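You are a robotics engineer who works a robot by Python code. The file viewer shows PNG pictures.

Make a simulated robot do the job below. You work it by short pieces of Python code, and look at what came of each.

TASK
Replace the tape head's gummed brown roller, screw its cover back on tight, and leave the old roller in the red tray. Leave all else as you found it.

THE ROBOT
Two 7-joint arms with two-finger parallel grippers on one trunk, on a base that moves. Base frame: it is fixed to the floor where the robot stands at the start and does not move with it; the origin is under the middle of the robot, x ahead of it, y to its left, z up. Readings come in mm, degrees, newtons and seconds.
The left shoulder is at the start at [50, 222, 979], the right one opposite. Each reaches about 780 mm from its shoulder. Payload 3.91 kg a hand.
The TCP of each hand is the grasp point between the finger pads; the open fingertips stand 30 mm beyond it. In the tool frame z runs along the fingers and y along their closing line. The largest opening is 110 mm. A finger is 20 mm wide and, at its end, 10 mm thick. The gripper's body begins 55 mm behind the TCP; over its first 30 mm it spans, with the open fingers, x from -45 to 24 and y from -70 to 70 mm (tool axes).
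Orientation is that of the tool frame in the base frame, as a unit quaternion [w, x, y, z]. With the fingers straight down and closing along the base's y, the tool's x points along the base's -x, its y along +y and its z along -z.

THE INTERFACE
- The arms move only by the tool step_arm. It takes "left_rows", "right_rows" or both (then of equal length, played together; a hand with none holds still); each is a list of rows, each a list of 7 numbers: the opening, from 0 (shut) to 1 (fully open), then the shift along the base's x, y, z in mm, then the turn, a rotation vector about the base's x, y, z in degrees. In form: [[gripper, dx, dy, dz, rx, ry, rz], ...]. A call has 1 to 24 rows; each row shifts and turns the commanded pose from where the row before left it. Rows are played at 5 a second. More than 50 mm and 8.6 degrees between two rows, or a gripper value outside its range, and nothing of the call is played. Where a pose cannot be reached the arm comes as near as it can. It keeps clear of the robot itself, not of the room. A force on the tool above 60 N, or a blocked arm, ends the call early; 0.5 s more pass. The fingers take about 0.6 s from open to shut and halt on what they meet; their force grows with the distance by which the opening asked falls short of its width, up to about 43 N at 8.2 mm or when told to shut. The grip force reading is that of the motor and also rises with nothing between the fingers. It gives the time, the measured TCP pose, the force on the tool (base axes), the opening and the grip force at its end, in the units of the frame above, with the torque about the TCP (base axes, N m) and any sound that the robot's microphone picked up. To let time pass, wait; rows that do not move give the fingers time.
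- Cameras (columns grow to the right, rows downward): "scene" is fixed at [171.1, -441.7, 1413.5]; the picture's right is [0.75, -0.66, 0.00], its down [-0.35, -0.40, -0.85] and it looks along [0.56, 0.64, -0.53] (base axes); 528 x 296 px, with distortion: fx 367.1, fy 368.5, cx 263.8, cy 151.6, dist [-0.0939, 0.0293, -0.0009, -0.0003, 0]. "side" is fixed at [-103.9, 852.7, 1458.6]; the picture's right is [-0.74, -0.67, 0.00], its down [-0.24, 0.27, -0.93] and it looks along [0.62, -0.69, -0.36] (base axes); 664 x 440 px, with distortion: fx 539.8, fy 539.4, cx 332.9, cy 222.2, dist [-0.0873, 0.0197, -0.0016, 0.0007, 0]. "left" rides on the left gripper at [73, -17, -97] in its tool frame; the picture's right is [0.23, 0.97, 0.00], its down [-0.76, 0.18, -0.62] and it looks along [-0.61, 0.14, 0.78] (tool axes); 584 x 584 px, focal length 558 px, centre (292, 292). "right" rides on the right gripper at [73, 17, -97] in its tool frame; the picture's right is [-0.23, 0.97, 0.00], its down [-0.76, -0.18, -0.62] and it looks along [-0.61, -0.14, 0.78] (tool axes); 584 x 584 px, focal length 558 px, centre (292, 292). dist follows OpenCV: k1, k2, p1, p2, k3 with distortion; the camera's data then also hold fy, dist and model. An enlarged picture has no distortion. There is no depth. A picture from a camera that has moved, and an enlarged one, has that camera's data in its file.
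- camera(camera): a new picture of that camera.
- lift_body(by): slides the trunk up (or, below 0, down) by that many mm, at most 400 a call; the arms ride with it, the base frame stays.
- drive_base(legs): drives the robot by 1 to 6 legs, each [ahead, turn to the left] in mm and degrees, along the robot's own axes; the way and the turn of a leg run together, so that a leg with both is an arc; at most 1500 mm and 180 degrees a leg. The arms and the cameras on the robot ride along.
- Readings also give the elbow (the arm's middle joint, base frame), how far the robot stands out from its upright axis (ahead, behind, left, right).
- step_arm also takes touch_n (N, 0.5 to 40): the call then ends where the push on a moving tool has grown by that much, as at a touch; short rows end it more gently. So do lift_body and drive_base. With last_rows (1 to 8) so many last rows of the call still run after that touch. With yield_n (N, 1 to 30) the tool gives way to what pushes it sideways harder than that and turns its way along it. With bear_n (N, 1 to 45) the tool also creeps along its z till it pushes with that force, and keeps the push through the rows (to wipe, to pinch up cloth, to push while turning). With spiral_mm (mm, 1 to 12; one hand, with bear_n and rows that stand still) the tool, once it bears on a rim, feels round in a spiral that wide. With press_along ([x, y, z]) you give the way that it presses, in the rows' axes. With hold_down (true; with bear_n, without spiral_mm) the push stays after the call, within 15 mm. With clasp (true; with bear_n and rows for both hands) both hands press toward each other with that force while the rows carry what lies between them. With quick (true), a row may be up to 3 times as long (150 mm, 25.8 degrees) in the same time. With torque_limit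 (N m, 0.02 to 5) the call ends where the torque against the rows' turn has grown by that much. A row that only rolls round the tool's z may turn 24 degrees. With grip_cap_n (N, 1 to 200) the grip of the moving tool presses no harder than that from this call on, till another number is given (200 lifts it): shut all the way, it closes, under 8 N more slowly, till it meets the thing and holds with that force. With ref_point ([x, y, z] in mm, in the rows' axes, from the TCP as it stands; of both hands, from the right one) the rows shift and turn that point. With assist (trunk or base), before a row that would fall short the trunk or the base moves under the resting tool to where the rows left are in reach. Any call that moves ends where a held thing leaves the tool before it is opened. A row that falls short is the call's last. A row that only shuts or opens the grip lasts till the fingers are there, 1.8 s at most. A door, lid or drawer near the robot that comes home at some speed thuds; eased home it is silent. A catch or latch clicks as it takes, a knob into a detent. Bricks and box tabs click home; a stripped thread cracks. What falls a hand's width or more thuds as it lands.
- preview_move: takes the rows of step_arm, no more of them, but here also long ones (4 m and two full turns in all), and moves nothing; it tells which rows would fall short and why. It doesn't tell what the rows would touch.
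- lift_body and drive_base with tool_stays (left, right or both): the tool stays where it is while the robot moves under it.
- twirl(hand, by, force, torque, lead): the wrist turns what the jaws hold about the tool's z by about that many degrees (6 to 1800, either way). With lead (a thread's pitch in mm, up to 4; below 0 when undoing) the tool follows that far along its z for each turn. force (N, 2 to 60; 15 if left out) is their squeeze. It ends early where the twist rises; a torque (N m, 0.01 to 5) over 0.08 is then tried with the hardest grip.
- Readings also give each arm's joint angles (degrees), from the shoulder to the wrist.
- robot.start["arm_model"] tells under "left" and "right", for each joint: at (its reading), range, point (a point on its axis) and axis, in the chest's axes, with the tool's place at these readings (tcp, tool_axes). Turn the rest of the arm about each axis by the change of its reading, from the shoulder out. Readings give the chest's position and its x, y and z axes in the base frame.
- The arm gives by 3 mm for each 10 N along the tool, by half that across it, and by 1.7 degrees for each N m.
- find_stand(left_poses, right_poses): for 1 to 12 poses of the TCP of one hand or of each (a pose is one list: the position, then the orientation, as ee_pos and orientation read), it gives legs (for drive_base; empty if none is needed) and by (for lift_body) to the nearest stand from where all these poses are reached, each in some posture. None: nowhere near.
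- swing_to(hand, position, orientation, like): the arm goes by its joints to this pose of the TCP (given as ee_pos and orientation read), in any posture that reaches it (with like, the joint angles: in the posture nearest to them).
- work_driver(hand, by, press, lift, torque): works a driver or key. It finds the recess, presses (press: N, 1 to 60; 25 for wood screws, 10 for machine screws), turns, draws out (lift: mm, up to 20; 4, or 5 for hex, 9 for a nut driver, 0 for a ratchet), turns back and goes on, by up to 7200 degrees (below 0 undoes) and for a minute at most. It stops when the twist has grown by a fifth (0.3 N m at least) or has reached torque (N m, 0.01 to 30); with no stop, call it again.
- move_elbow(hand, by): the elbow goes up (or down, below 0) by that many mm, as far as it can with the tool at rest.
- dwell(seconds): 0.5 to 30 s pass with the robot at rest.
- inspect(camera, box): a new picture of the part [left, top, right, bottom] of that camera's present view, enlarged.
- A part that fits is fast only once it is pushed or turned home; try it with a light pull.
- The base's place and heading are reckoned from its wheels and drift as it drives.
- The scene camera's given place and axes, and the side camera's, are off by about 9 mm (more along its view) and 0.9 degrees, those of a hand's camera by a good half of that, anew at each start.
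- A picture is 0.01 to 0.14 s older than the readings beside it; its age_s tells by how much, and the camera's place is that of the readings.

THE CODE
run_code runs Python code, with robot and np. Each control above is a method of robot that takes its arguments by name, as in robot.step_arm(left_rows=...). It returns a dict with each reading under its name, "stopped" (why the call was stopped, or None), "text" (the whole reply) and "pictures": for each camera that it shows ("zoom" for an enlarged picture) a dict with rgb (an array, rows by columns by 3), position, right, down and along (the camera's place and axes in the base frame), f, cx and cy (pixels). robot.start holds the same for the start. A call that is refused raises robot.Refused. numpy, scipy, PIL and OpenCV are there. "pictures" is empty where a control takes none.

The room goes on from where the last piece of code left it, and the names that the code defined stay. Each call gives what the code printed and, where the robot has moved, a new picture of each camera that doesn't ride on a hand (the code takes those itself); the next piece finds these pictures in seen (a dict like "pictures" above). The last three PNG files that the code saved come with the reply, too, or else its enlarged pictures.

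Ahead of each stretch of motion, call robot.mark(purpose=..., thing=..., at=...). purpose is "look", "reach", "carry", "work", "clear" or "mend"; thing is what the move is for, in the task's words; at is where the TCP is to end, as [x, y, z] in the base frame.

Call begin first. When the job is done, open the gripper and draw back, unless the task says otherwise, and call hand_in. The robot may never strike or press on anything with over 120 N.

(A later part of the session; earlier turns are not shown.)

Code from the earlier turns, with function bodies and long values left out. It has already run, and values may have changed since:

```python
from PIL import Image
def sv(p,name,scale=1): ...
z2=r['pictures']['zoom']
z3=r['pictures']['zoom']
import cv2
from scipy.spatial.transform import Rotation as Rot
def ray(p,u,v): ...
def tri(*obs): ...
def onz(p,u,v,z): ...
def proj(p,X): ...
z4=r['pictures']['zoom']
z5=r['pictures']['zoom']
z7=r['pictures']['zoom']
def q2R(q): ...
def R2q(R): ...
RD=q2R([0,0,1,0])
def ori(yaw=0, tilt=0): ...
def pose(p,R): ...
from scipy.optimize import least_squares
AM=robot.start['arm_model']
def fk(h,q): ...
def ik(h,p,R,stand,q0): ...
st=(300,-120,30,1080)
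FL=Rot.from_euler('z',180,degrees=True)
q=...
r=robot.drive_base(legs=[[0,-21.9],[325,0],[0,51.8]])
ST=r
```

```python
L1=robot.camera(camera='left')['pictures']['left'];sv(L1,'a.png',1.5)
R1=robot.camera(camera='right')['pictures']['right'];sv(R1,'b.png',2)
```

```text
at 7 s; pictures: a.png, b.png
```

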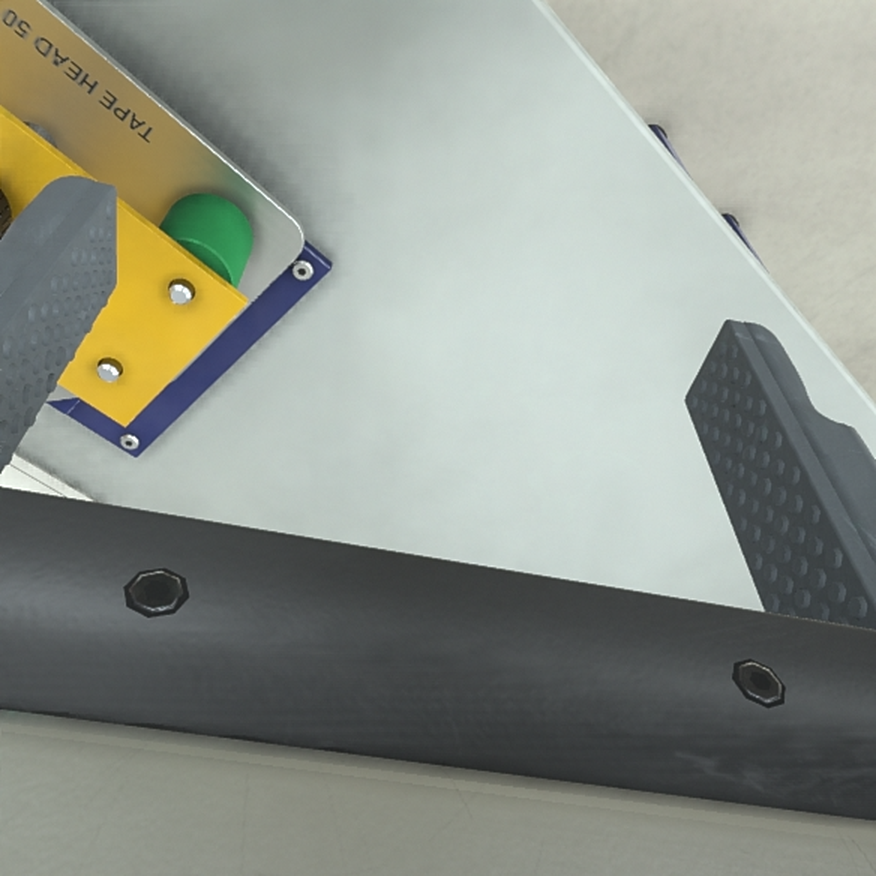

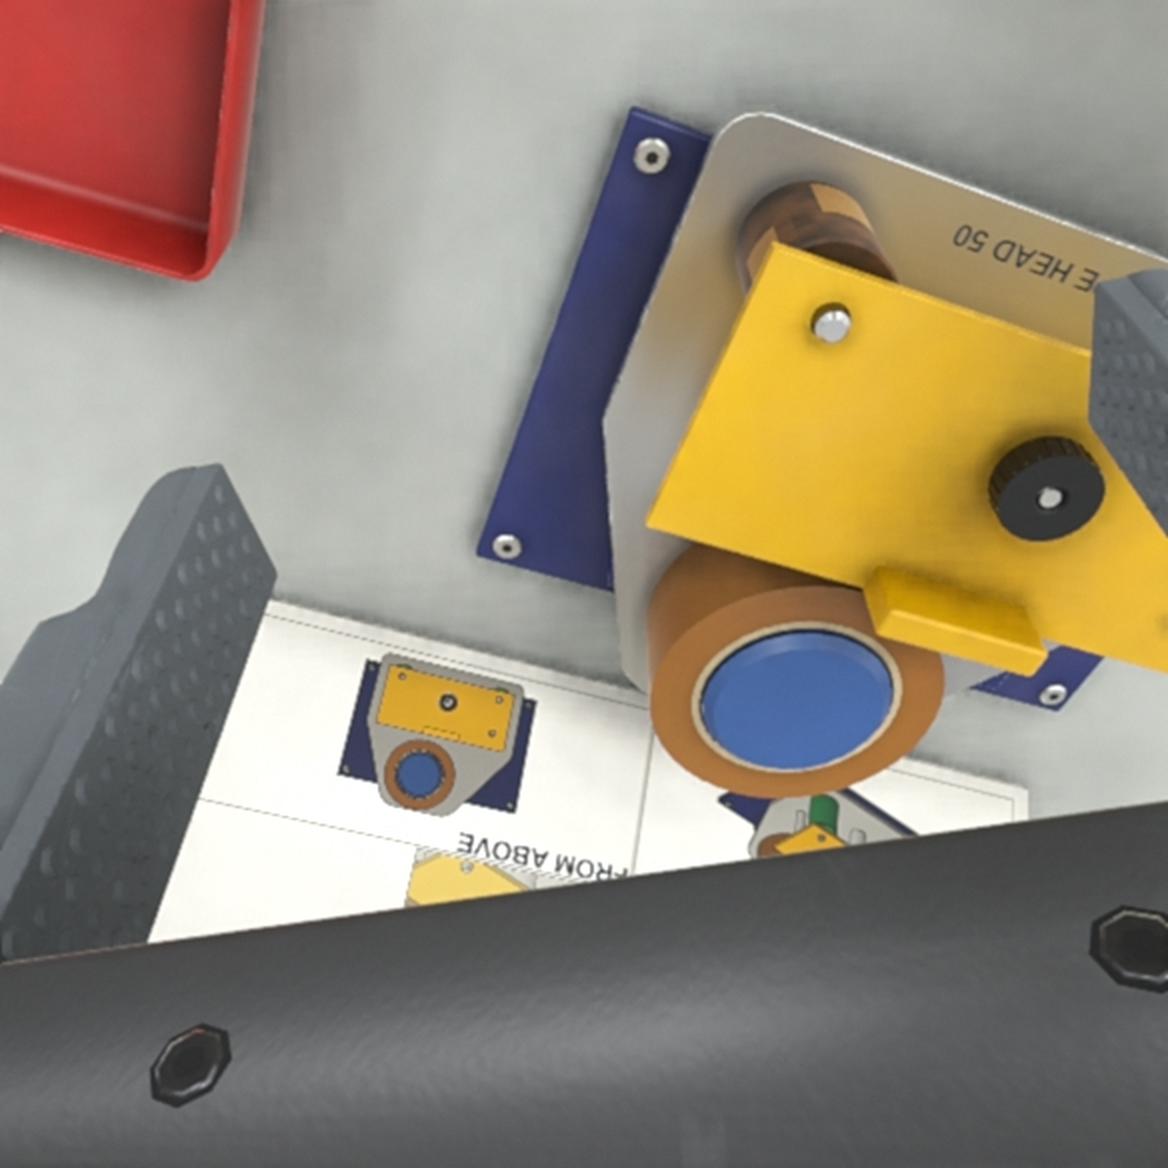

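```python
def mosaic(cam,n=3):
    # full view at n times the resolution, from n*n enlarged pictures
    P=robot.camera(camera=cam)['pictures'][cam];H,W=P['rgb'].shape[:2]
    out=dict(P);out['f']=P['f']*n;out['cx']=P['cx']*n;out['cy']=P['cy']*n
    im=cv2.resize(P['rgb'],(W*n,H*n),interpolation=cv2.INTER_CUBIC)
    for i in range(n):
        for j in range(n):
            box=[W*j//n,H*i//n,W*(j+1)//n,H*(i+1)//n]
            z=robot.inspect(camera=cam,box=box)['pictures']['zoom']
            s=out['f']/z['f']
            M=np.array([[s,0,out['cx']-s*z['cx']],[0,s,out['cy']-s*z['cy']]])
            cv2.warpAffine(z['rgb'],M,(W*n,H*n),dst=im,borderMode=cv2.BORDER_TRANSPARENT)
    out['rgb']=im;out['cam']=cam
    return out
def crops(p,pts,name,h=30,s=5,cols=4):
    tiles=[]
    pad=cv2.copyMakeBorder(p['rgb'],200,200,200,200,cv2.BORDER_CONSTANT)
    for n,(u,v) in pts.items():
        ui,vi=int(round(u)),int(round(v))
        t=pad[vi+200-h:vi+200+h,ui+200-h:ui+200+h]
        if t.shape[:2]!=(2*h,2*h): continue
        t=cv2.resize(t,None,fx=s,fy=s,interpolation=cv2.INTER_CUBIC).copy()
        cv2.drawMarker(t,(int((u-ui+h)*s),int((v-vi+h)*s)),(255,0,0),cv2.MARKER_CROSS,12,1)
        cv2.putText(t,f'{n} {u:.0f},{v:.0f}',(3,14),cv2.FONT_HERSHEY_SIMPLEX,.5,(255,0,255),1)
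        tiles.append(t)
    while len(tiles)%cols: tiles.append(np.zeros_like(tiles[0]))
    Image.fromarray(np.vstack([np.hstack(tiles[i:i+cols]) for i in range(0,len(tiles),cols)])).save(name)
L1=mosaic('left',2);R1=mosaic('right',2)
L1['st']=R1['st']=ST
oL1={'pinG':(241,391),'pinY':(146,494),'FL':(333,402),'BL':(166,569),'sFL':(403,361),'sBL':(172,590),'f+-':(155,248),'f--':(156,381),'f++':(969,427),'f-+':(913,533)}
oR1={'pinB':(832,326),'stud':(1050,497),'FR':(776,247),'BR':(646,526),'sFR':(651,157),'sBR':(506,547),'sBL':(1053,695),'f+-':(219,464),'f--':(277,576),'f++':(1096,284),'f-+':(1089,420)}
crops(L1,oL1,'a.png');crops(R1,oR1,'b.png')
for h,P in (('left',L1),('right',R1)):
    for sx,sy in ((1,-1),(-1,-1),(1,1),(-1,1)):
        print(h,sx,sy,proj(P,np.array(ST[h+'_ee_pos'])+q2R(ST[h+'_orientation']).apply([10*sx,55*sy,30])))
print(robot.camera(camera='left').keys())
```

```text
left 1 -1 [156.8 265.2]
left -1 -1 [157.6 408.8]
left 1 1 [1005.4  445.2]
left -1 1 [942.1 561.4]
right 1 -1 [156.2 442.4]
right -1 -1 [220.4 558.8]
right 1 1 [1006.6  260.5]
right -1 1 [1006.3  404.8]
dict_keys(['stopped', 'text', 'taken', 'pictures'])
at 7 s; pictures: a.png, b.png
```

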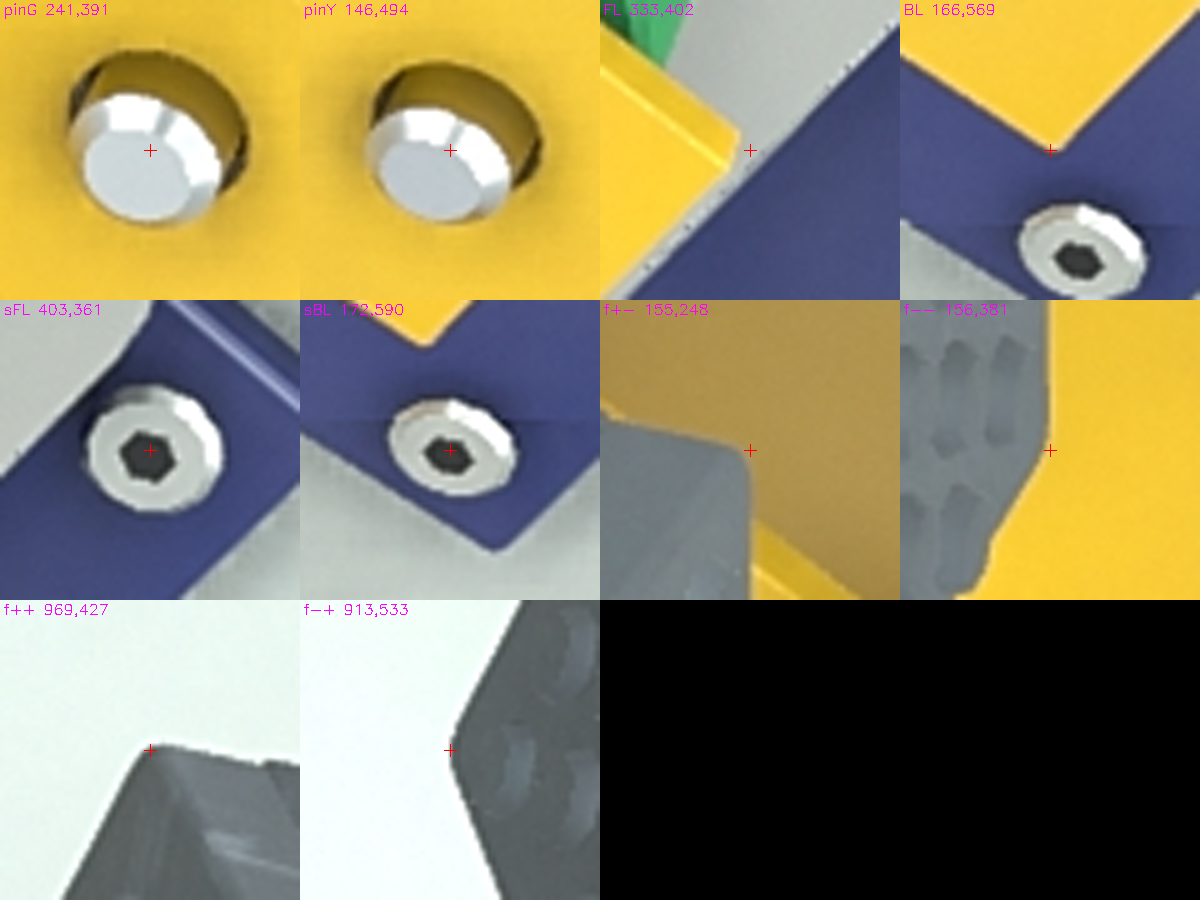

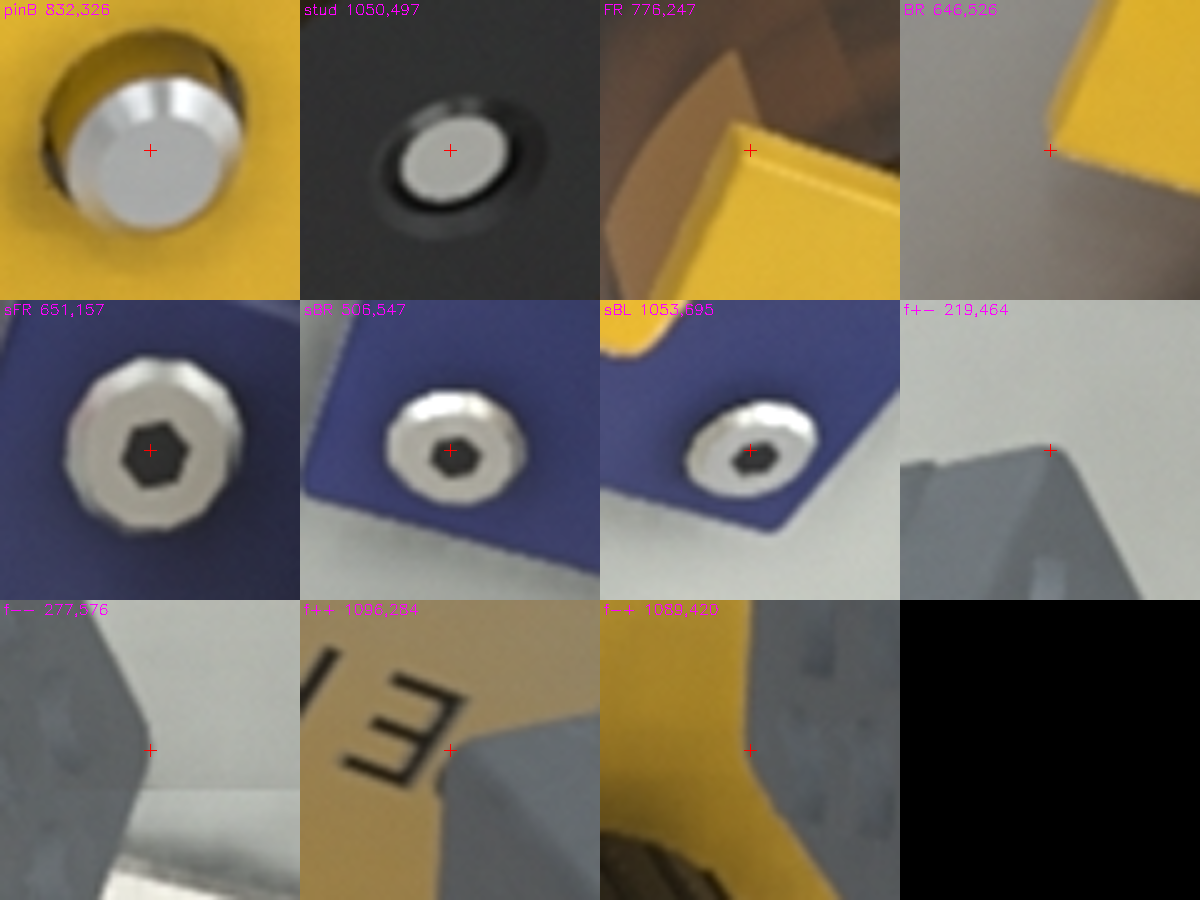

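```python
oL1={'pinG':(238.2,396.2),'pinY':(143.5,498.6),'FL':(328.5,406),'BL':(167,570),'sFL':(402.6,362.4),'sBL':(171.8,591),'f+-':(155,248),'f--':(156,379),'f++':(968.5,425.5),'f-+':(912,533)}
oR1={'pinB':(834,330.4),'stud':(1050.8,498.6),'FR':(775,248.5),'BR':(646.5,526),'sFR':(652,158),'sBR':(507,548.4),'sBL':(1054,696.6),'f+-':(220.5,462),'f--':(278,575),'f++':(1095.5,282.5),'f-+':(1087.5,421)}
OBS=[]
def addobs(p,cam,o,scale=1,w=1):
    pp={k:v for k,v in p.items() if k!='rgb'}
    OBS.append((pp,cam,{k:np.array(v,float)/scale for k,v in o.items()},w))
addobs(L1,'left',oL1);addobs(R1,'right',oR1)
addobs(z4,'scene',{'pinG':(146,187),'pinY':(341,110),'pinB':(645,496),'stud':(464,253),'FL':(35,191),'BL':(359,66),'BR':(1013,428)},2)
addobs(z5,'side',{'pinG':(463,541),'pinY':(253,440),'pinB':(1139,262),'stud':(725,304),'FL':(409,653),'BL':(57,472),'BR':(929,139),'FR':(1280,278)},2)
addobs(z2,'scene',{'sFR':(291.5,256),'sBR':(414.5,182)});addobs(z3,'side',{'sFL':(241,397),'sBL':(67.5,294)})
CAMS=['left','right','scene','side'];CE={c:np.zeros(6) for c in CAMS}
LM={'pinG':[680,212,953],'pinY':[740,210,953],'pinB':[681,40,953],'stud':[706,127,964],'FL':[666,237,946],'FR':[666,13,946],'BR':[768,10,946],'BL':[767,234,946],'sFR':[680,-12,860],'sBR':[865,-12,860],'sFL':[680,262,860],'sBL':[865,262,860]}
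def corr(p,e):
    A=np.array([p['right'],p['down'],p['along']]).T
    A2=A@Rot.from_rotvec(np.radians(e[3:])).as_matrix()
    q=dict(p);q['position']=np.array(p['position'])+A@e[:3];q['right'],q['down'],q['along']=A2.T
    return q
def C(p,cam=None): return corr(p,CE[cam or p['cam']])
LEVEL=[['pinG','pinY','pinB'],['FL','FR','BR','BL'],['sFR','sBR','sFL','sBL']]
def ba(verbose=True):
    names=list(LM);nh=len(OBS)
    def f(x,rep=False):
        ce={c:x[6*i:6*i+6] for i,c in enumerate(CAMS)};lm={n:x[24+3*i:27+3*i] for i,n in enumerate(names)}
        pe=x[24+3*len(names):].reshape(nh,6)
        res=[]
        for k,(p,cam,o,w) in enumerate(OBS):
            q0=corr(p,ce[cam]);q=corr(q0,pe[k]);rr={}
            for n,uv in o.items():
                if n[0]=='f' and n[1] in '+-':
                    s=p['st'];X=np.array(s[cam+'_ee_pos'])+q2R(s[cam+'_orientation']).apply([10*(1 if n[1]=='+' else -1),s[cam+'_gripper_width']/2*(1 if n[2]=='+' else -1),30])
                    e=proj(q0,X)-uv;res.append(e/3)
                else:
                    e=proj(q,lm[n])-uv;res.append(e*w)
                rr[n]=e.round(1).tolist()
            res.append(pe[k]/np.array([.25,.25,.25,.06,.06,.06]))
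            if rep: print(cam,rr,pe[k].round(2).tolist())
        for c in CAMS: res.append(ce[c]/(np.array([4,4,5,.5,.5,.5]) if c in CAMS[:2] else np.array([12,12,15,1,1,1])))
        for g in LEVEL:
            z=np.array([lm[n][2] for n in g]);res.append((z-z.mean())/.2)
        return np.concatenate(res)
    x0=np.r_[np.concatenate([CE[c] for c in CAMS]),np.concatenate([LM[n] for n in names]),np.zeros(6*nh)]
    s=least_squares(f,x0);x=s.x;sd=np.sqrt(np.diag(np.linalg.inv(s.jac.T@s.jac)))
    if verbose: f(x,True)
    for i,c in enumerate(CAMS): CE[c]=x[6*i:6*i+6];print(c,CE[c].round(2).tolist())
    for i,n in enumerate(names): LM[n]=x[24+3*i:27+3*i];print(n,LM[n],sd[24+3*i:27+3*i])
ba()
```

```text
left {'pinG': [0.0, -0.0], 'pinY': [-0.6, 1.1], 'FL': [0.4, -0.7], 'BL': [0.1, -0.8], 'sFL': [0.0, -0.1], 'sBL': [0.0, 0.4], 'f+-': [0.8, -3.5], 'f--': [0.3, 4.3], 'f++': [0.6, -2.5], 'f-+': [-1.8, 3.0]} [0.01, -0.02, -0.02, 0.01, -0.0, -0.0]
right {'pinB': [-0.1, 0.3], 'stud': [0.1, 0.2], 'FR': [-0.0, 0.1], 'BR': [-0.1, -0.3], 'sFR': [0.1, -0.1], 'sBR': [0.0, 0.0], 'sBL': [-0.1, -0.2], 'f+-': [-1.0, -1.8], 'f--': [2.0, 2.4], 'f++': [-1.0, -4.2], 'f-+': [-0.3, 3.6]} [-0.0, 0.02, 0.01, 0.0, -0.0, 0.0]
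scene {'pinG': [0.4, -0.2], 'pinY': [-0.6, 0.1], 'pinB': [-0.3, -0.1], 'stud': [0.2, -0.1], 'FL': [0.0, 0.4], 'BL': [0.3, -0.2], 'BR': [-0.2, 0.2]} [-0.01, -0.0, 0.01, 0.0, -0.01, 0.0]
side {'pinG': [0.1, 0.6], 'pinY': [0.7, 0.6], 'pinB': [0.3, -0.0], 'stud': [0.3, 0.3], 'FL': [-0.7, -1.0], 'BL': [-0.5, 0.0], 'BR': [-0.4, -0.6], 'FR': [0.1, 0.2]} [-0.01, 0.0, -0.01, -0.0, -0.01, 0.0]
scene {'sFR': [0.2, -0.1], 'sBR': [-0.0, 0.1]} [0.01, 0.0, -0.0, -0.0, 0.01, -0.0]
side {'sFL': [-0.1, -0.1], 'sBL': [0.1, 0.0]} [0.01, -0.0, 0.0, 0.0, 0.01, -0.0]
left [3.02, 3.59, -6.33, -0.2, -0.08, -0.33]
right [-8.0, -2.52, 2.88, 0.12, -0.42, -0.19]
scene [-1.85, -1.12, 28.81, -0.17, 0.51, 0.16]
side [-6.29, 3.31, -13.63, -0.13, 0.59, -0.25]
pinG [684.6 206.8 948.3] [1.9 1.6 2.6]
pinY [744.5 205.2 948.2] [2.4 1.7 2.6]
pinB [679.6  36.4 948.2] [1.6 1.  2.6]
stud [707.3 121.1 959. ] [1.8 1.4 2.5]
FL [670.5 232.2 941.3] [1.9 1.7 2.7]
FR [664.2  12.2 941.3] [1.5 0.9 2.7]
BR [766.2   8.9 941.3] [2.4 1.1 2.7]
BL [772.7 229.3 941.3] [2.7 1.9 2.7]
sFR [675.3 -17.  855.2] [2.  1.2 3.7]
sBR [852.9 -22.5 855.2] [3.8 1.6 3.7]
sFL [683.4 259.9 855.2] [2.3 2.4 3.7]
sBL [860.6 254.9 855.2] [3.9 2.7 3.7]
at 7 s; pictures: none, as the robot has not moved
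```

```python
GR={'left':1.0,'right':1.0}
def cur(h): return np.array(ST[h+'_ee_pos'],float),q2R(ST[h+'_orientation'])
def plan(h,wps,v=35,w=7.5,n=None,start=None,ease=True):
    # wps: list of (pos,R or None,opening or None); rounded path, eased in time
    p0,R0_=start or cur(h);P=[p0];Rs=[R0_];G=[GR[h]]
    for p,R,g in wps:
        P.append(np.array(p,float));Rs.append(Rs[-1] if R is None else R);G.append(G[-1] if g is None else g)
    c=np.r_[0,np.cumsum([max(np.linalg.norm(P[i+1]-P[i])/v,np.degrees((Rs[i+1]*Rs[i].inv()).magnitude())/w,1e-3) for i in range(len(P)-1)])]
    if n is None: n=int(np.ceil(c[-1]+(1 if ease else 0)))
    wt=np.ones(n)
    if ease and n>=3: wt[0]=wt[-1]=.5
    ts=np.cumsum(wt)/wt.sum()*c[-1];rows=[];pp,Rp=p0,R0_
    for t in ts:
        i=min(np.searchsorted(c,t-1e-9)-1,len(P)-2);i=max(i,0);a=(t-c[i])/(c[i+1]-c[i])
        p=P[i]+a*(P[i+1]-P[i]);R=Rot.from_rotvec(a*(Rs[i+1]*Rs[i].inv()).as_rotvec())*Rs[i]
        rows.append([float(np.clip(G[i]+a*(G[i+1]-G[i]),0,1))]+(p-pp).tolist()+np.degrees((R*Rp.inv()).as_rotvec()).tolist());pp,Rp=p,R
    return rows
def show(r,hs=('left','right')):
    print('t',r['clock'],'stopped:',r['stopped'],{k:v for k,v in r.items() if k not in robot.start},'chest',r.get('chest position'))
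    for h in hs: print(' ',h,r[h+'_ee_pos'],r[h+'_orientation'],'F',r[h+'_force'],'M',r[h+'_moment'],'w',r[h+'_gripper_width'],r[h+'_gripper_force'],'q',r[h+'_joint angles'])
def step(left=None,right=None,**kw):
    global ST
    a={}
    if left is not None:a['left_rows']=left
    if right is not None:a['right_rows']=right
    r=robot.step_arm(**a,**kw);ST=r
    if left is not None:GR['left']=left[-1][0]
    if right is not None:GR['right']=right[-1][0]
    show(r,[k[:-5] for k in a]);return r
def snap(h,n=2):
    P=mosaic(h,n);P['st']={k:v for k,v in ST.items() if k!='pictures'};return P
def pred(P,names=None):
    q=C(P);H,W=P['rgb'].shape[:2];o={}
    for n in (names or LM):
        uv=proj(q,LM[n])
        if 0<uv[0]<W and 0<uv[1]<H:o[n]=tuple(uv.round(0))
    return o
YAW=-1.7
lr=plan('left',[([700,121,1070],ori(90+YAW),.55)],n=14)
rr=plan('right',[([670,-170,1120],ori(-65),.6)],n=14)
print(robot.preview_move(left_rows=lr,right_rows=rr)['text'])
```

```text
every row is in reach
at 7 s; pictures: scene, side
```

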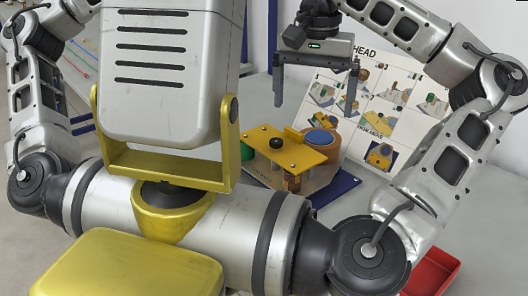

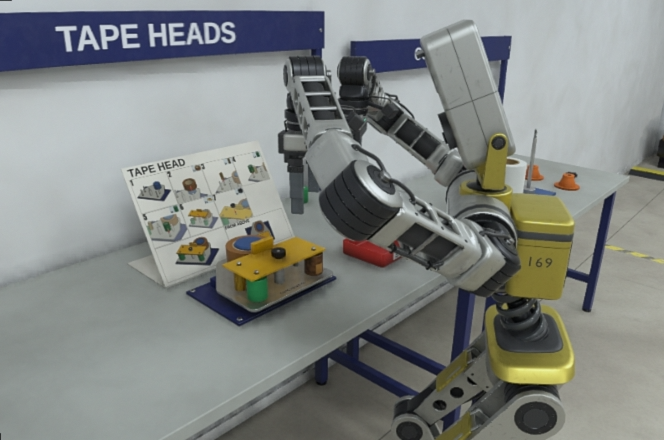

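```python
robot.mark(purpose='reach',thing="cover's thumb nut",at=[700,121,1070])
step(lr,rr)
L2=snap('left');R2=snap('right');sv(L2,'a.png');sv(R2,'b.png',.6)
o=pred(L2);print(o);crops(L2,o,'c.png')
```

```text
t 10.9 stopped: None {"left joints allow a turn about the tool's z of": [110.0, -250.0], "right joints allow a turn about the tool's z of": [200.0, -150.0]} chest [299.2, -119.8, 1079.1]
  left [699.0, 120.2, 1070.7] [0.0, -0.698, 0.716, -0.001] F [0.3, 0.3, -0.7] M [-0.01, 0.02, -0.01] w 61.8 0.0 q [124.8, 7.1, -108.1, 70.1, -53.4, 90.9, -64.3]
  right [669.1, -169.3, 1119.6] [-0.001, 0.539, 0.842, -0.001] F [-0.7, -0.1, -0.1] M [0.02, -0.05, -0.02] w 65.2 0.1 q [143.2, 58.2, -101.7, 118.0, -49.0, 106.5, -21.5]
{'pinG': (np.float64(557.0), np.float64(530.0)), 'pinY': (np.float64(316.0), np.float64(483.0)), 'stud': (np.float64(524.0), np.float64(191.0)), 'FL': (np.float64(591.0), np.float64(598.0)), 'BL': (np.float64(206.0), np.float64(526.0)), 'sFL': (np.float64(538.0), np.float64(493.0))}
at 11 s; pictures: scene, side, a.png, b.png, c.png
```

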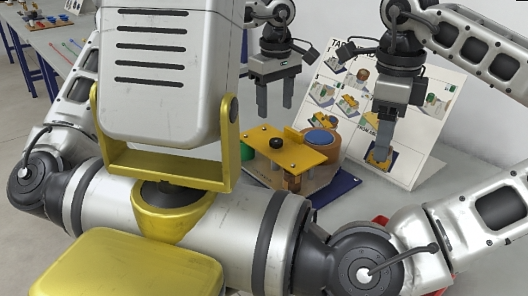

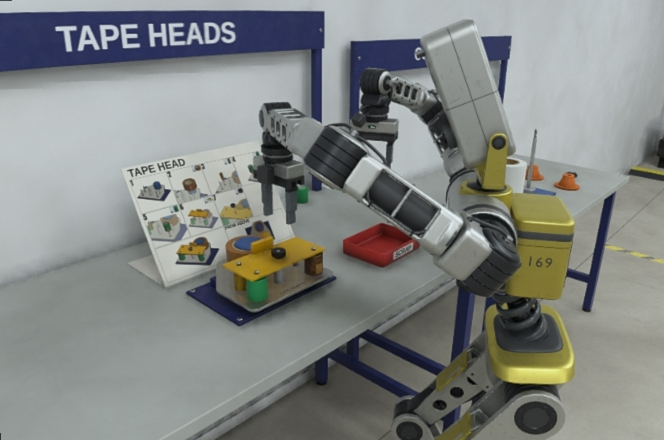

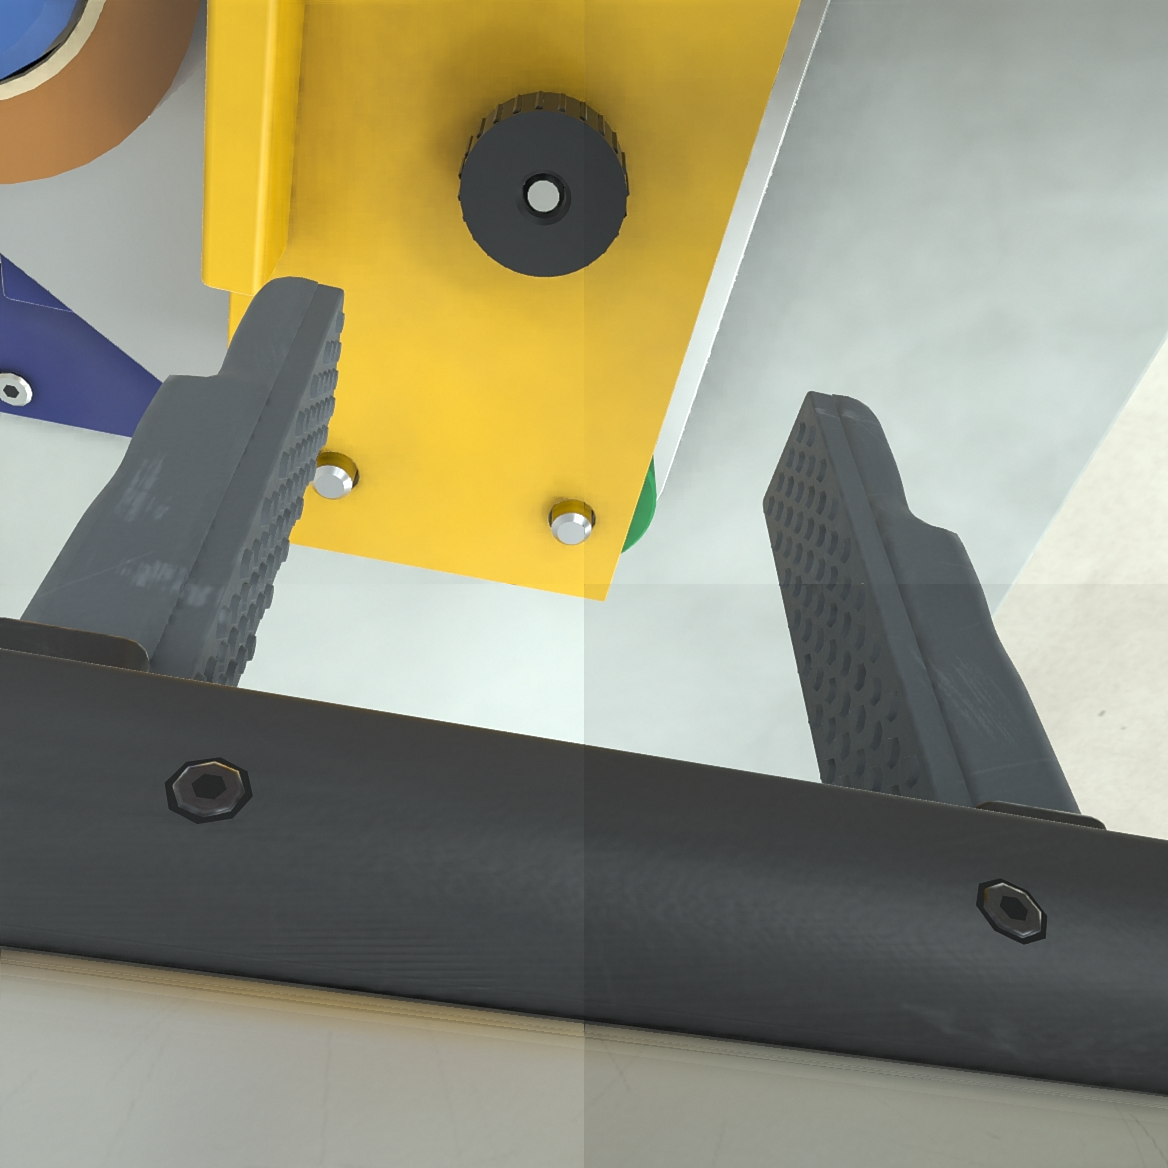

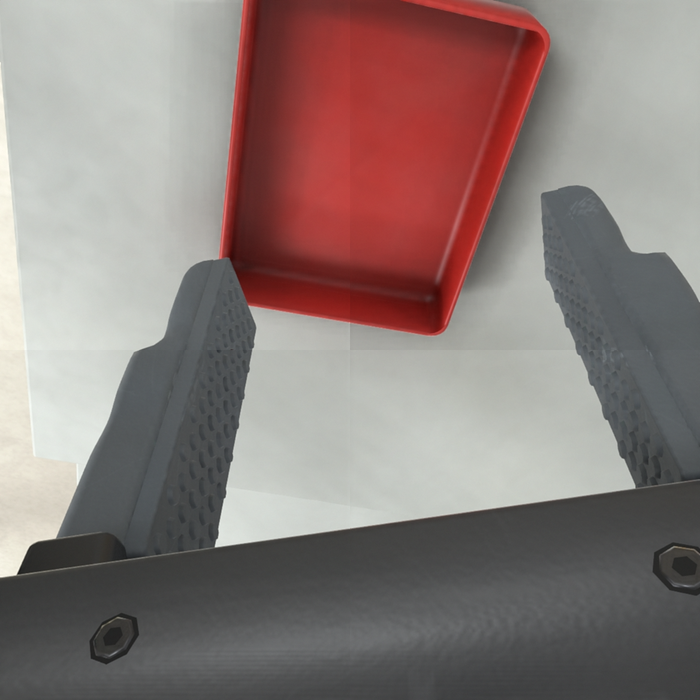

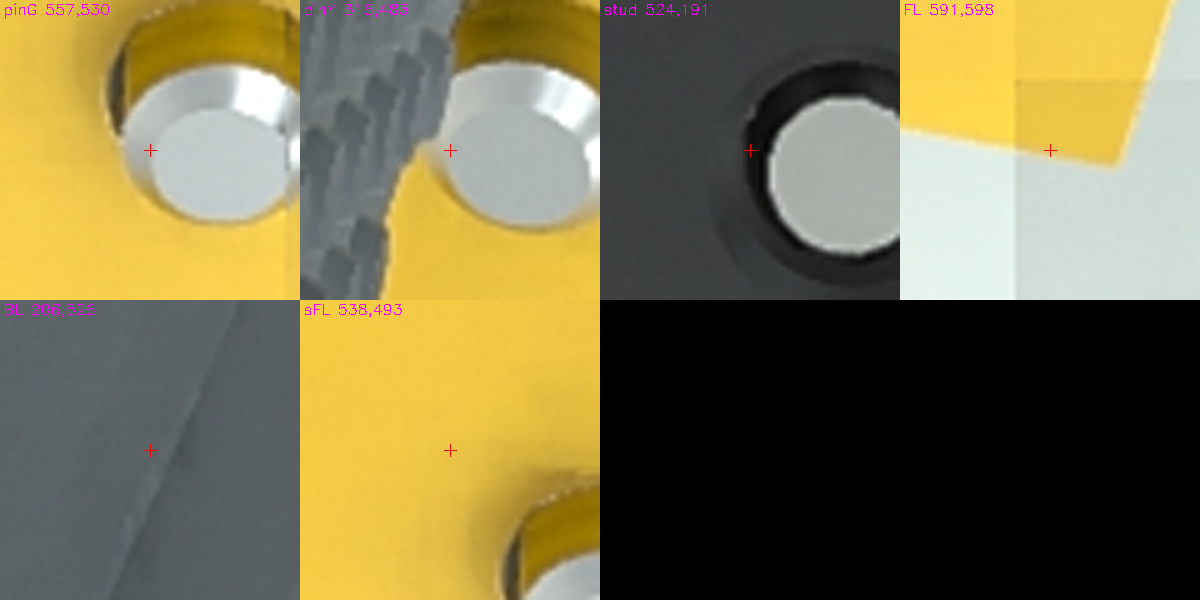

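```python
oL2={'pinG':(570.6,533),'pinY':(331,486.6),'stud':(543.6,196),'FL':(604.5,601.6),'sBL':(11,391),'f+-':(343.5,289),'f++':(808.5,390.5),'f-+':(762,503)}
addobs(L2,'left',oL2)
crops(L2,oL2,'c.png')
import inspect as _i
FW=9.5
def ba(verbose=True):
    names=list(LM);nh=len(OBS)
    def f(x,rep=False):
        ce={c:x[6*i:6*i+6] for i,c in enumerate(CAMS)};lm={n:x[24+3*i:27+3*i] for i,n in enumerate(names)}
        pe=x[24+3*len(names):].reshape(nh,6)
        res=[]
        for k,(p,cam,o,w) in enumerate(OBS):
            q0=corr(p,ce[cam]);q=corr(q0,pe[k]);rr={}
            for n,uv in o.items():
                if n[0]=='f' and n[1] in '+-':
                    s=p['st'];X=np.array(s[cam+'_ee_pos'])+q2R(s[cam+'_orientation']).apply([FW*(1 if n[1]=='+' else -1),s[cam+'_gripper_width']/2*(1 if n[2]=='+' else -1),30])
                    e=proj(q0,X)-uv;res.append(e/4)
                else:
                    e=proj(q,lm[n])-uv;res.append(e*w)
                rr[n]=e.round(1).tolist()
            res.append(pe[k]/np.array([.4,.4,.4,.1,.1,.1])*(1 if cam in CAMS[:2] else 5))
            if rep: print(cam,rr,pe[k].round(2).tolist())
        for c in CAMS: res.append(ce[c]/(np.array([4,4,5,.5,.5,.5]) if c in CAMS[:2] else np.array([12,12,20,1,1,1])))
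        for g in LEVEL:
            z=np.array([lm[n][2] for n in g]);res.append((z-z.mean())/.2)
        return np.concatenate(res)
    x0=np.r_[np.concatenate([CE[c] for c in CAMS]),np.concatenate([LM[n] for n in names]),np.zeros(6*nh)]
    s=least_squares(f,x0);x=s.x;sd=np.sqrt(np.diag(np.linalg.inv(s.jac.T@s.jac)))
    if verbose: f(x,True)
    print('cost',round(2*s.cost,1),'dof',len(s.fun)-len(x))
    for i,c in enumerate(CAMS): CE[c]=x[6*i:6*i+6];print(c,CE[c].round(2).tolist())
    for i,n in enumerate(names): LM[n]=x[24+3*i:27+3*i];print(n,LM[n],sd[24+3*i:27+3*i])
ba()
```

```text
left {'pinG': [-0.2, -0.3], 'pinY': [-0.8, 0.9], 'FL': [0.7, -1.1], 'BL': [0.1, -0.7], 'sFL': [0.0, 0.0], 'sBL': [0.2, 0.8], 'f+-': [4.4, -2.1], 'f--': [3.5, -0.1], 'f++': [5.6, -1.5], 'f-+': [5.5, -1.0]} [-0.04, -0.26, -0.14, 0.07, -0.03, -0.01]
right {'pinB': [-0.0, 0.2], 'stud': [0.7, -0.1], 'FR': [-0.0, 0.1], 'BR': [0.0, -0.3], 'sFR': [0.1, -0.0], 'sBR': [-0.0, 0.1], 'sBL': [-0.5, -0.0], 'f+-': [-0.3, 1.5], 'f--': [-0.5, 0.4], 'f++': [-1.9, -1.1], 'f-+': [-0.9, -0.5]} [0.2, -0.03, -0.05, 0.02, 0.04, 0.02]
scene {'pinG': [0.6, -0.2], 'pinY': [-0.6, 0.2], 'pinB': [-0.1, -0.1], 'stud': [-0.1, -0.4], 'FL': [0.0, 0.4], 'BL': [0.1, -0.2], 'BR': [-0.0, 0.1]} [-0.0, -0.0, 0.0, 0.0, -0.0, -0.0]
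side {'pinG': [-0.1, 0.6], 'pinY': [0.7, 0.7], 'pinB': [0.2, 0.1], 'stud': [0.3, 0.2], 'FL': [-0.6, -1.1], 'BL': [-0.4, -0.1], 'BR': [-0.3, -0.6], 'FR': [0.1, 0.2]} [-0.0, 0.0, -0.0, -0.0, -0.0, 0.0]
scene {'sFR': [0.2, 0.0], 'sBR': [-0.1, 0.2]} [0.0, 0.0, -0.0, -0.0, 0.0, 0.0]
side {'sFL': [0.0, -0.1], 'sBL': [0.2, 0.1]} [0.0, -0.0, 0.0, 0.0, 0.0, -0.0]
left {'pinG': [0.1, 0.3], 'pinY': [-0.1, 0.3], 'stud': [-0.3, -0.4], 'FL': [-0.4, 0.0], 'sBL': [0.3, -0.0], 'f+-': [-2.3, 4.0], 'f++': [-6.4, 2.1], 'f-+': [-5.6, 2.6]} [-0.28, 0.01, -0.04, -0.02, -0.04, -0.01]
cost 40.3 dof 71
left [1.74, 3.96, -5.64, -0.11, 0.1, -0.23]
right [-8.77, -1.82, 3.07, 0.38, -0.13, -0.1]
scene [-0.19, -2.22, 34.27, -0.18, 0.29, 0.23]
side [-8.41, 2.2, -4.64, -0.13, 0.74, -0.35]
pinG [682.2 205.7 950.6] [0.7 0.8 1.2]
pinY [741.3 204.2 950.5] [0.7 0.9 1.2]
pinB [677.3  36.6 950.5] [0.7 0.6 1.2]
stud [704.5 120.8 961.3] [0.6 0.6 1.2]
FL [668.  231.  943.8] [0.7 0.9 1.2]
FR [661.9  12.6 943.8] [0.7 0.6 1.2]
BR [762.7   9.4 943.8] [0.9 0.7 1.2]
BL [769.  228.2 943.8] [0.9 1.  1.2]
sFR [672.4 -16.  858.6] [0.9 0.8 1.8]
sBR [847.6 -21.2 858.6] [1.6 1.  1.8]
sFL [680.6 258.5 858.6] [0.9 1.2 1.8]
sBL [855.5 253.7 858.6] [1.3 1.3 1.8]
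at 11 s; pictures: c.png
```

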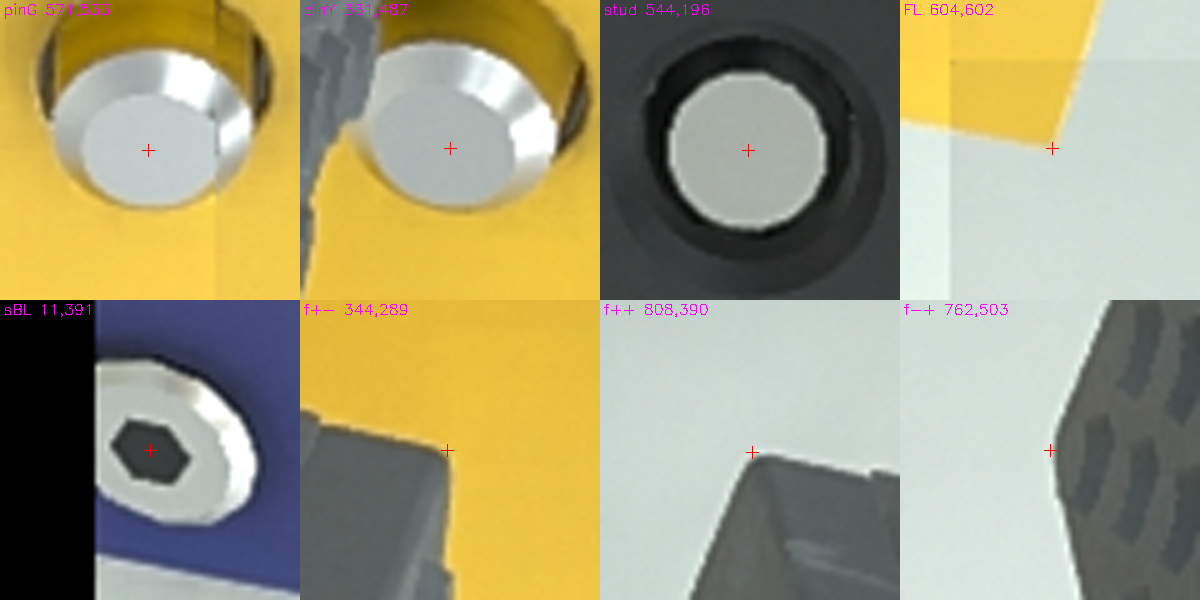

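```python
robot.mark(purpose='reach',thing="cover's thumb nut",at=[704.5,120.8,978])
step(left=plan('left',[([704.5,120.8,1000],ori(90+YAW),.44)],v=25))
L3=snap('left');sv(L3,'a.png')
o=pred(L3);crops(L3,o,'c.png')
```

```text
t 12.1 stopped: None {"left joints allow a turn about the tool's z of": [110.0, -250.0]} chest [299.2, -119.7, 1079.2]
  left [705.1, 121.5, 999.7] [0.0, -0.694, 0.72, 0.0] F [0.8, 0.8, -1.3] M [0.01, -0.01, 0.07] w 50.0 0.0 q [119.4, 7.5, -112.2, 75.5, -57.1, 82.0, -62.5]
at 12 s; pictures: scene, side, a.png, c.png
```

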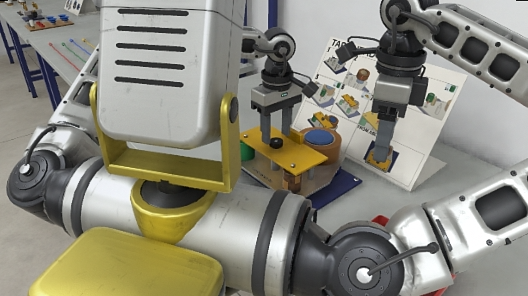

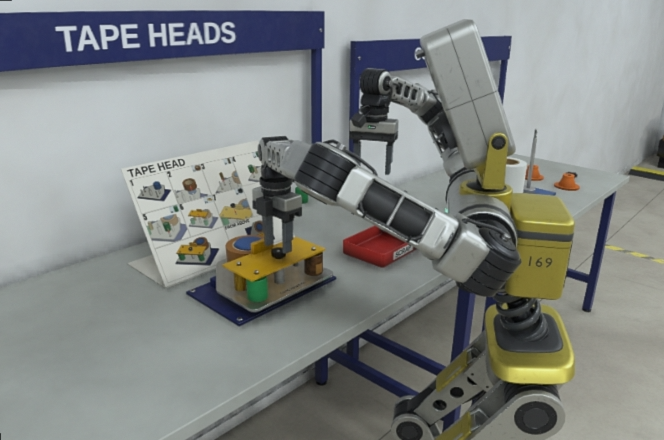

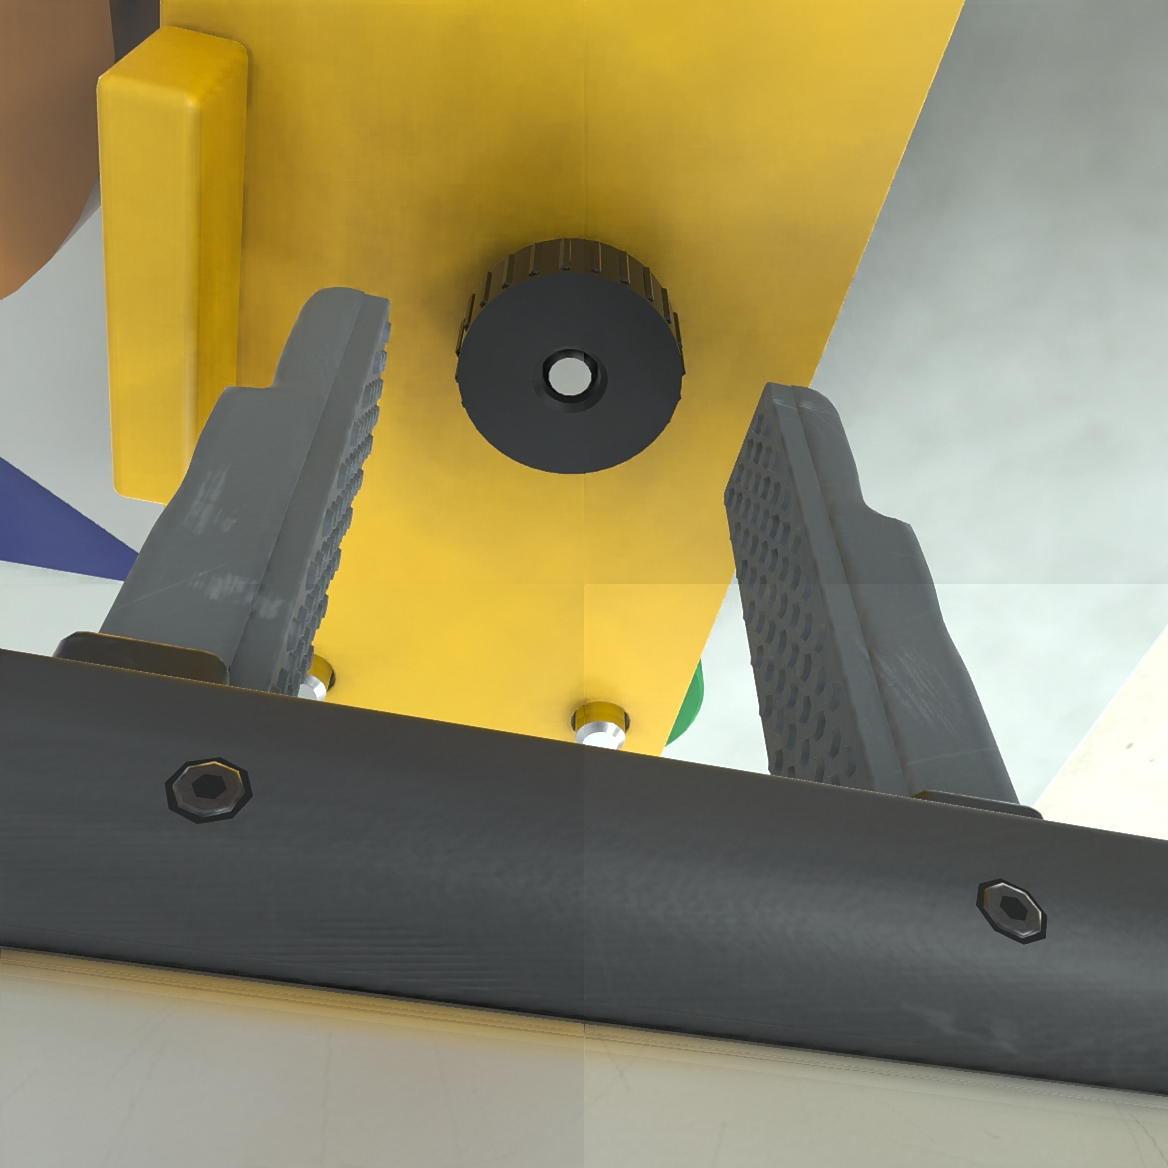

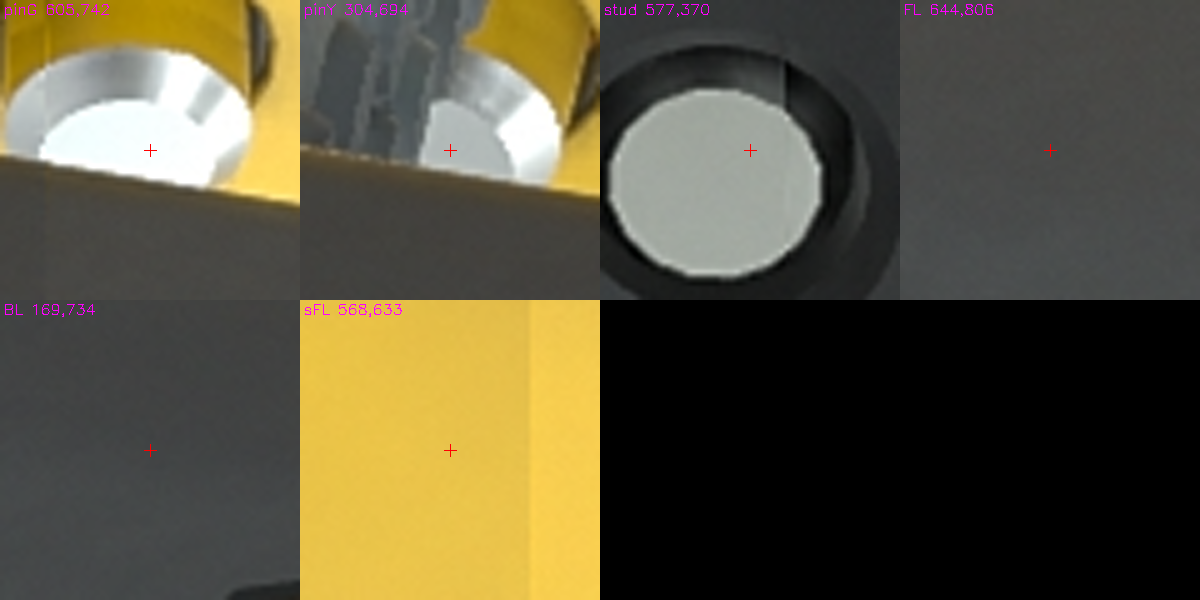

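```python
oL3={'pinG':(600.4,744),'stud':(570.2,376.6),'f+-':(389,299),'f++':(766.5,381.5),'f-+':(723,494)}
addobs(L3,'left',oL3);ba()
q=C(L3)
zc=LM['FL'][2]
print('tab base',onz(q,247,42,zc),onz(q,162,25,zc))
print('tab top',tri((q,114,495),(C(L2),202,286)), tri((C(z5,'side'),397/2,217/2),(q,114,495)), tri((C(z4,'scene'),753/2,184/2),(q,97,80)))
for z in (968,970): print([onz(q,*uv,z) for uv in [(97,80),(199,101),(114,495)]])
print('nut',[onz(q,*uv,961.5) for uv in [(457,375),(683,372),(568,271),(572,474)]])
print(ST['text'])
```

```text
left {'pinG': [-0.3, -0.3], 'pinY': [-0.8, 0.9], 'FL': [0.7, -0.9], 'BL': [0.1, -0.8], 'sFL': [0.1, 0.0], 'sBL': [0.3, 0.7], 'f+-': [2.5, -1.7], 'f--': [1.9, 0.0], 'f++': [4.4, -1.3], 'f-+': [4.3, -1.0]} [-0.0, -0.26, -0.12, 0.08, 0.0, -0.0]
right {'pinB': [-0.0, 0.2], 'stud': [0.8, -0.0], 'FR': [0.0, 0.1], 'BR': [0.1, -0.3], 'sFR': [0.0, -0.0], 'sBR': [-0.0, 0.1], 'sBL': [-0.6, -0.1], 'f+-': [-0.4, 1.5], 'f--': [-0.6, 0.3], 'f++': [-2.0, -1.3], 'f-+': [-1.1, -0.8]} [0.25, 0.02, -0.05, 0.01, 0.05, 0.02]
scene {'pinG': [0.7, -0.0], 'pinY': [-0.6, 0.2], 'pinB': [-0.1, 0.0], 'stud': [-0.1, -0.5], 'FL': [-0.1, 0.4], 'BL': [0.2, -0.3], 'BR': [0.0, 0.2]} [0.0, -0.0, 0.0, 0.0, 0.0, -0.0]
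side {'pinG': [-0.0, 0.7], 'pinY': [0.7, 0.8], 'pinB': [0.2, 0.1], 'stud': [0.2, 0.1], 'FL': [-0.6, -1.1], 'BL': [-0.5, -0.0], 'BR': [-0.3, -0.5], 'FR': [0.1, 0.1]} [-0.0, 0.0, -0.0, -0.0, -0.0, -0.0]
scene {'sFR': [0.1, -0.1], 'sBR': [-0.2, 0.2]} [-0.0, 0.0, 0.0, -0.0, -0.0, 0.0]
side {'sFL': [0.0, -0.3], 'sBL': [0.1, 0.0]} [0.0, -0.0, 0.0, 0.0, 0.0, 0.0]
left {'pinG': [0.1, -0.1], 'pinY': [-0.1, 0.2], 'stud': [-0.6, 0.2], 'FL': [-0.3, -0.1], 'sBL': [0.3, -0.1], 'f+-': [-4.1, 4.3], 'f++': [-7.7, 2.4], 'f-+': [-6.9, 2.7]} [-0.52, 0.16, 0.1, -0.04, -0.1, -0.03]
left {'pinG': [-0.1, 0.5], 'stud': [0.3, -0.6], 'f+-': [6.7, -0.2], 'f++': [1.5, -1.0], 'f-+': [1.1, 0.8]} [0.26, -0.23, -0.18, 0.01, 0.04, 0.01]
cost 48.9 dof 81
left [2.02, 3.45, -5.64, -0.29, 0.07, -0.24]
right [-8.94, -1.98, 3.03, 0.31, -0.07, -0.07]
scene [-0.17, -2.04, 34.51, -0.14, 0.28, 0.21]
side [-8.46, 2.13, -6.46, -0.13, 0.72, -0.33]
pinG [682.5 206.4 950.6] [0.5 0.8 1. ]
pinY [741.6 204.9 950.6] [0.6 0.8 1. ]
pinB [677.5  37.1 950.6] [0.5 0.5 1. ]
stud [704.8 121.4 961.5] [0.4 0.5 1. ]
FL [668.3 231.7 943.9] [0.6 0.8 1. ]
FR [662.2  13.  943.9] [0.6 0.5 1. ]
BR [763.    9.9 943.9] [0.8 0.6 1.1]
BL [769.4 228.9 944. ] [0.8 0.9 1.1]
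sFR [672.6 -15.5 858.9] [0.8 0.7 1.6]
sBR [847.8 -20.6 858.9] [1.4 0.8 1.6]
sFL [680.9 259.3 858.9] [0.8 1.1 1.6]
sBL [856.  254.6 858.9] [1.  1.2 1.6]
tab base [754.5  91.3 943.9] [765.4  91.4 943.9]
tab top (array([765.1, 146.7, 973.3]), array([0.4, 0.4])) (array([766.4, 148.7, 970.2]), array([0.3, 0.3])) (array([765.6,  91.5, 968.9]), array([0.2, 0.2]))
[array([765.8,  92. , 968. ]), array([754.4,  92. , 968. ]), array([767.4, 150.7, 968. ])]
[array([765.1,  91.3, 970. ]), array([753.8,  91.4, 970. ]), array([766.7, 149.1, 970. ])]
nut [array([720.9, 124.9, 961.5]), array([689.6, 118.1, 961.5]), array([708.4, 106.6, 961.5]), array([701.7, 138. , 961.5])]
clock: 12.1
left_ee_pos: [705.1, 121.5, 999.7]
left_orientation: [0.0, -0.694, 0.72, 0.0]
left_force: [0.8, 0.8, -1.3]
left_moment: [0.01, -0.01, 0.07]
left_gripper_width: 50.0
left_gripper_force: 0.0
left_joint angles: [119.4, 7.5, -112.2, 75.5, -57.1, 82.0, -62.5]
left_elbow: [449.2, 249.2, 1220.4]
right_ee_pos: [669.1, -169.1, 1119.5]
right_orientation: [0.0, 0.538, 0.843, -0.002]
right_force: [0.2, -0.3, -0.3]
right_moment: [-0.01, 0.03, 0.0]
right_gripper_width: 65.2
right_gripper_force: 0.2
right_joint angles: [143.2, 58.2, -101.7, 118.0, -49.0, 106.4, -21.6]
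right_elbow: [670.5, -440.3, 1214.3]
left joints allow a turn about the tool's z of: [110.0, -250.0]
trunk travel left (down, up): [-321.0, 162.0]
robot x, y, heading: [299.1, -114.9, 30.5]
stands out: [532.0, 293.0, 312.0, 529.0]
chest position: [299.2, -119.7, 1079.2]
chest axes: [[0.8631, 0.505, -0.0001], [-0.505, 0.8631, 0.0], [0.0001, 0.0001, 1.0]]
at 12 s; pictures: none, as the robot has not moved
```

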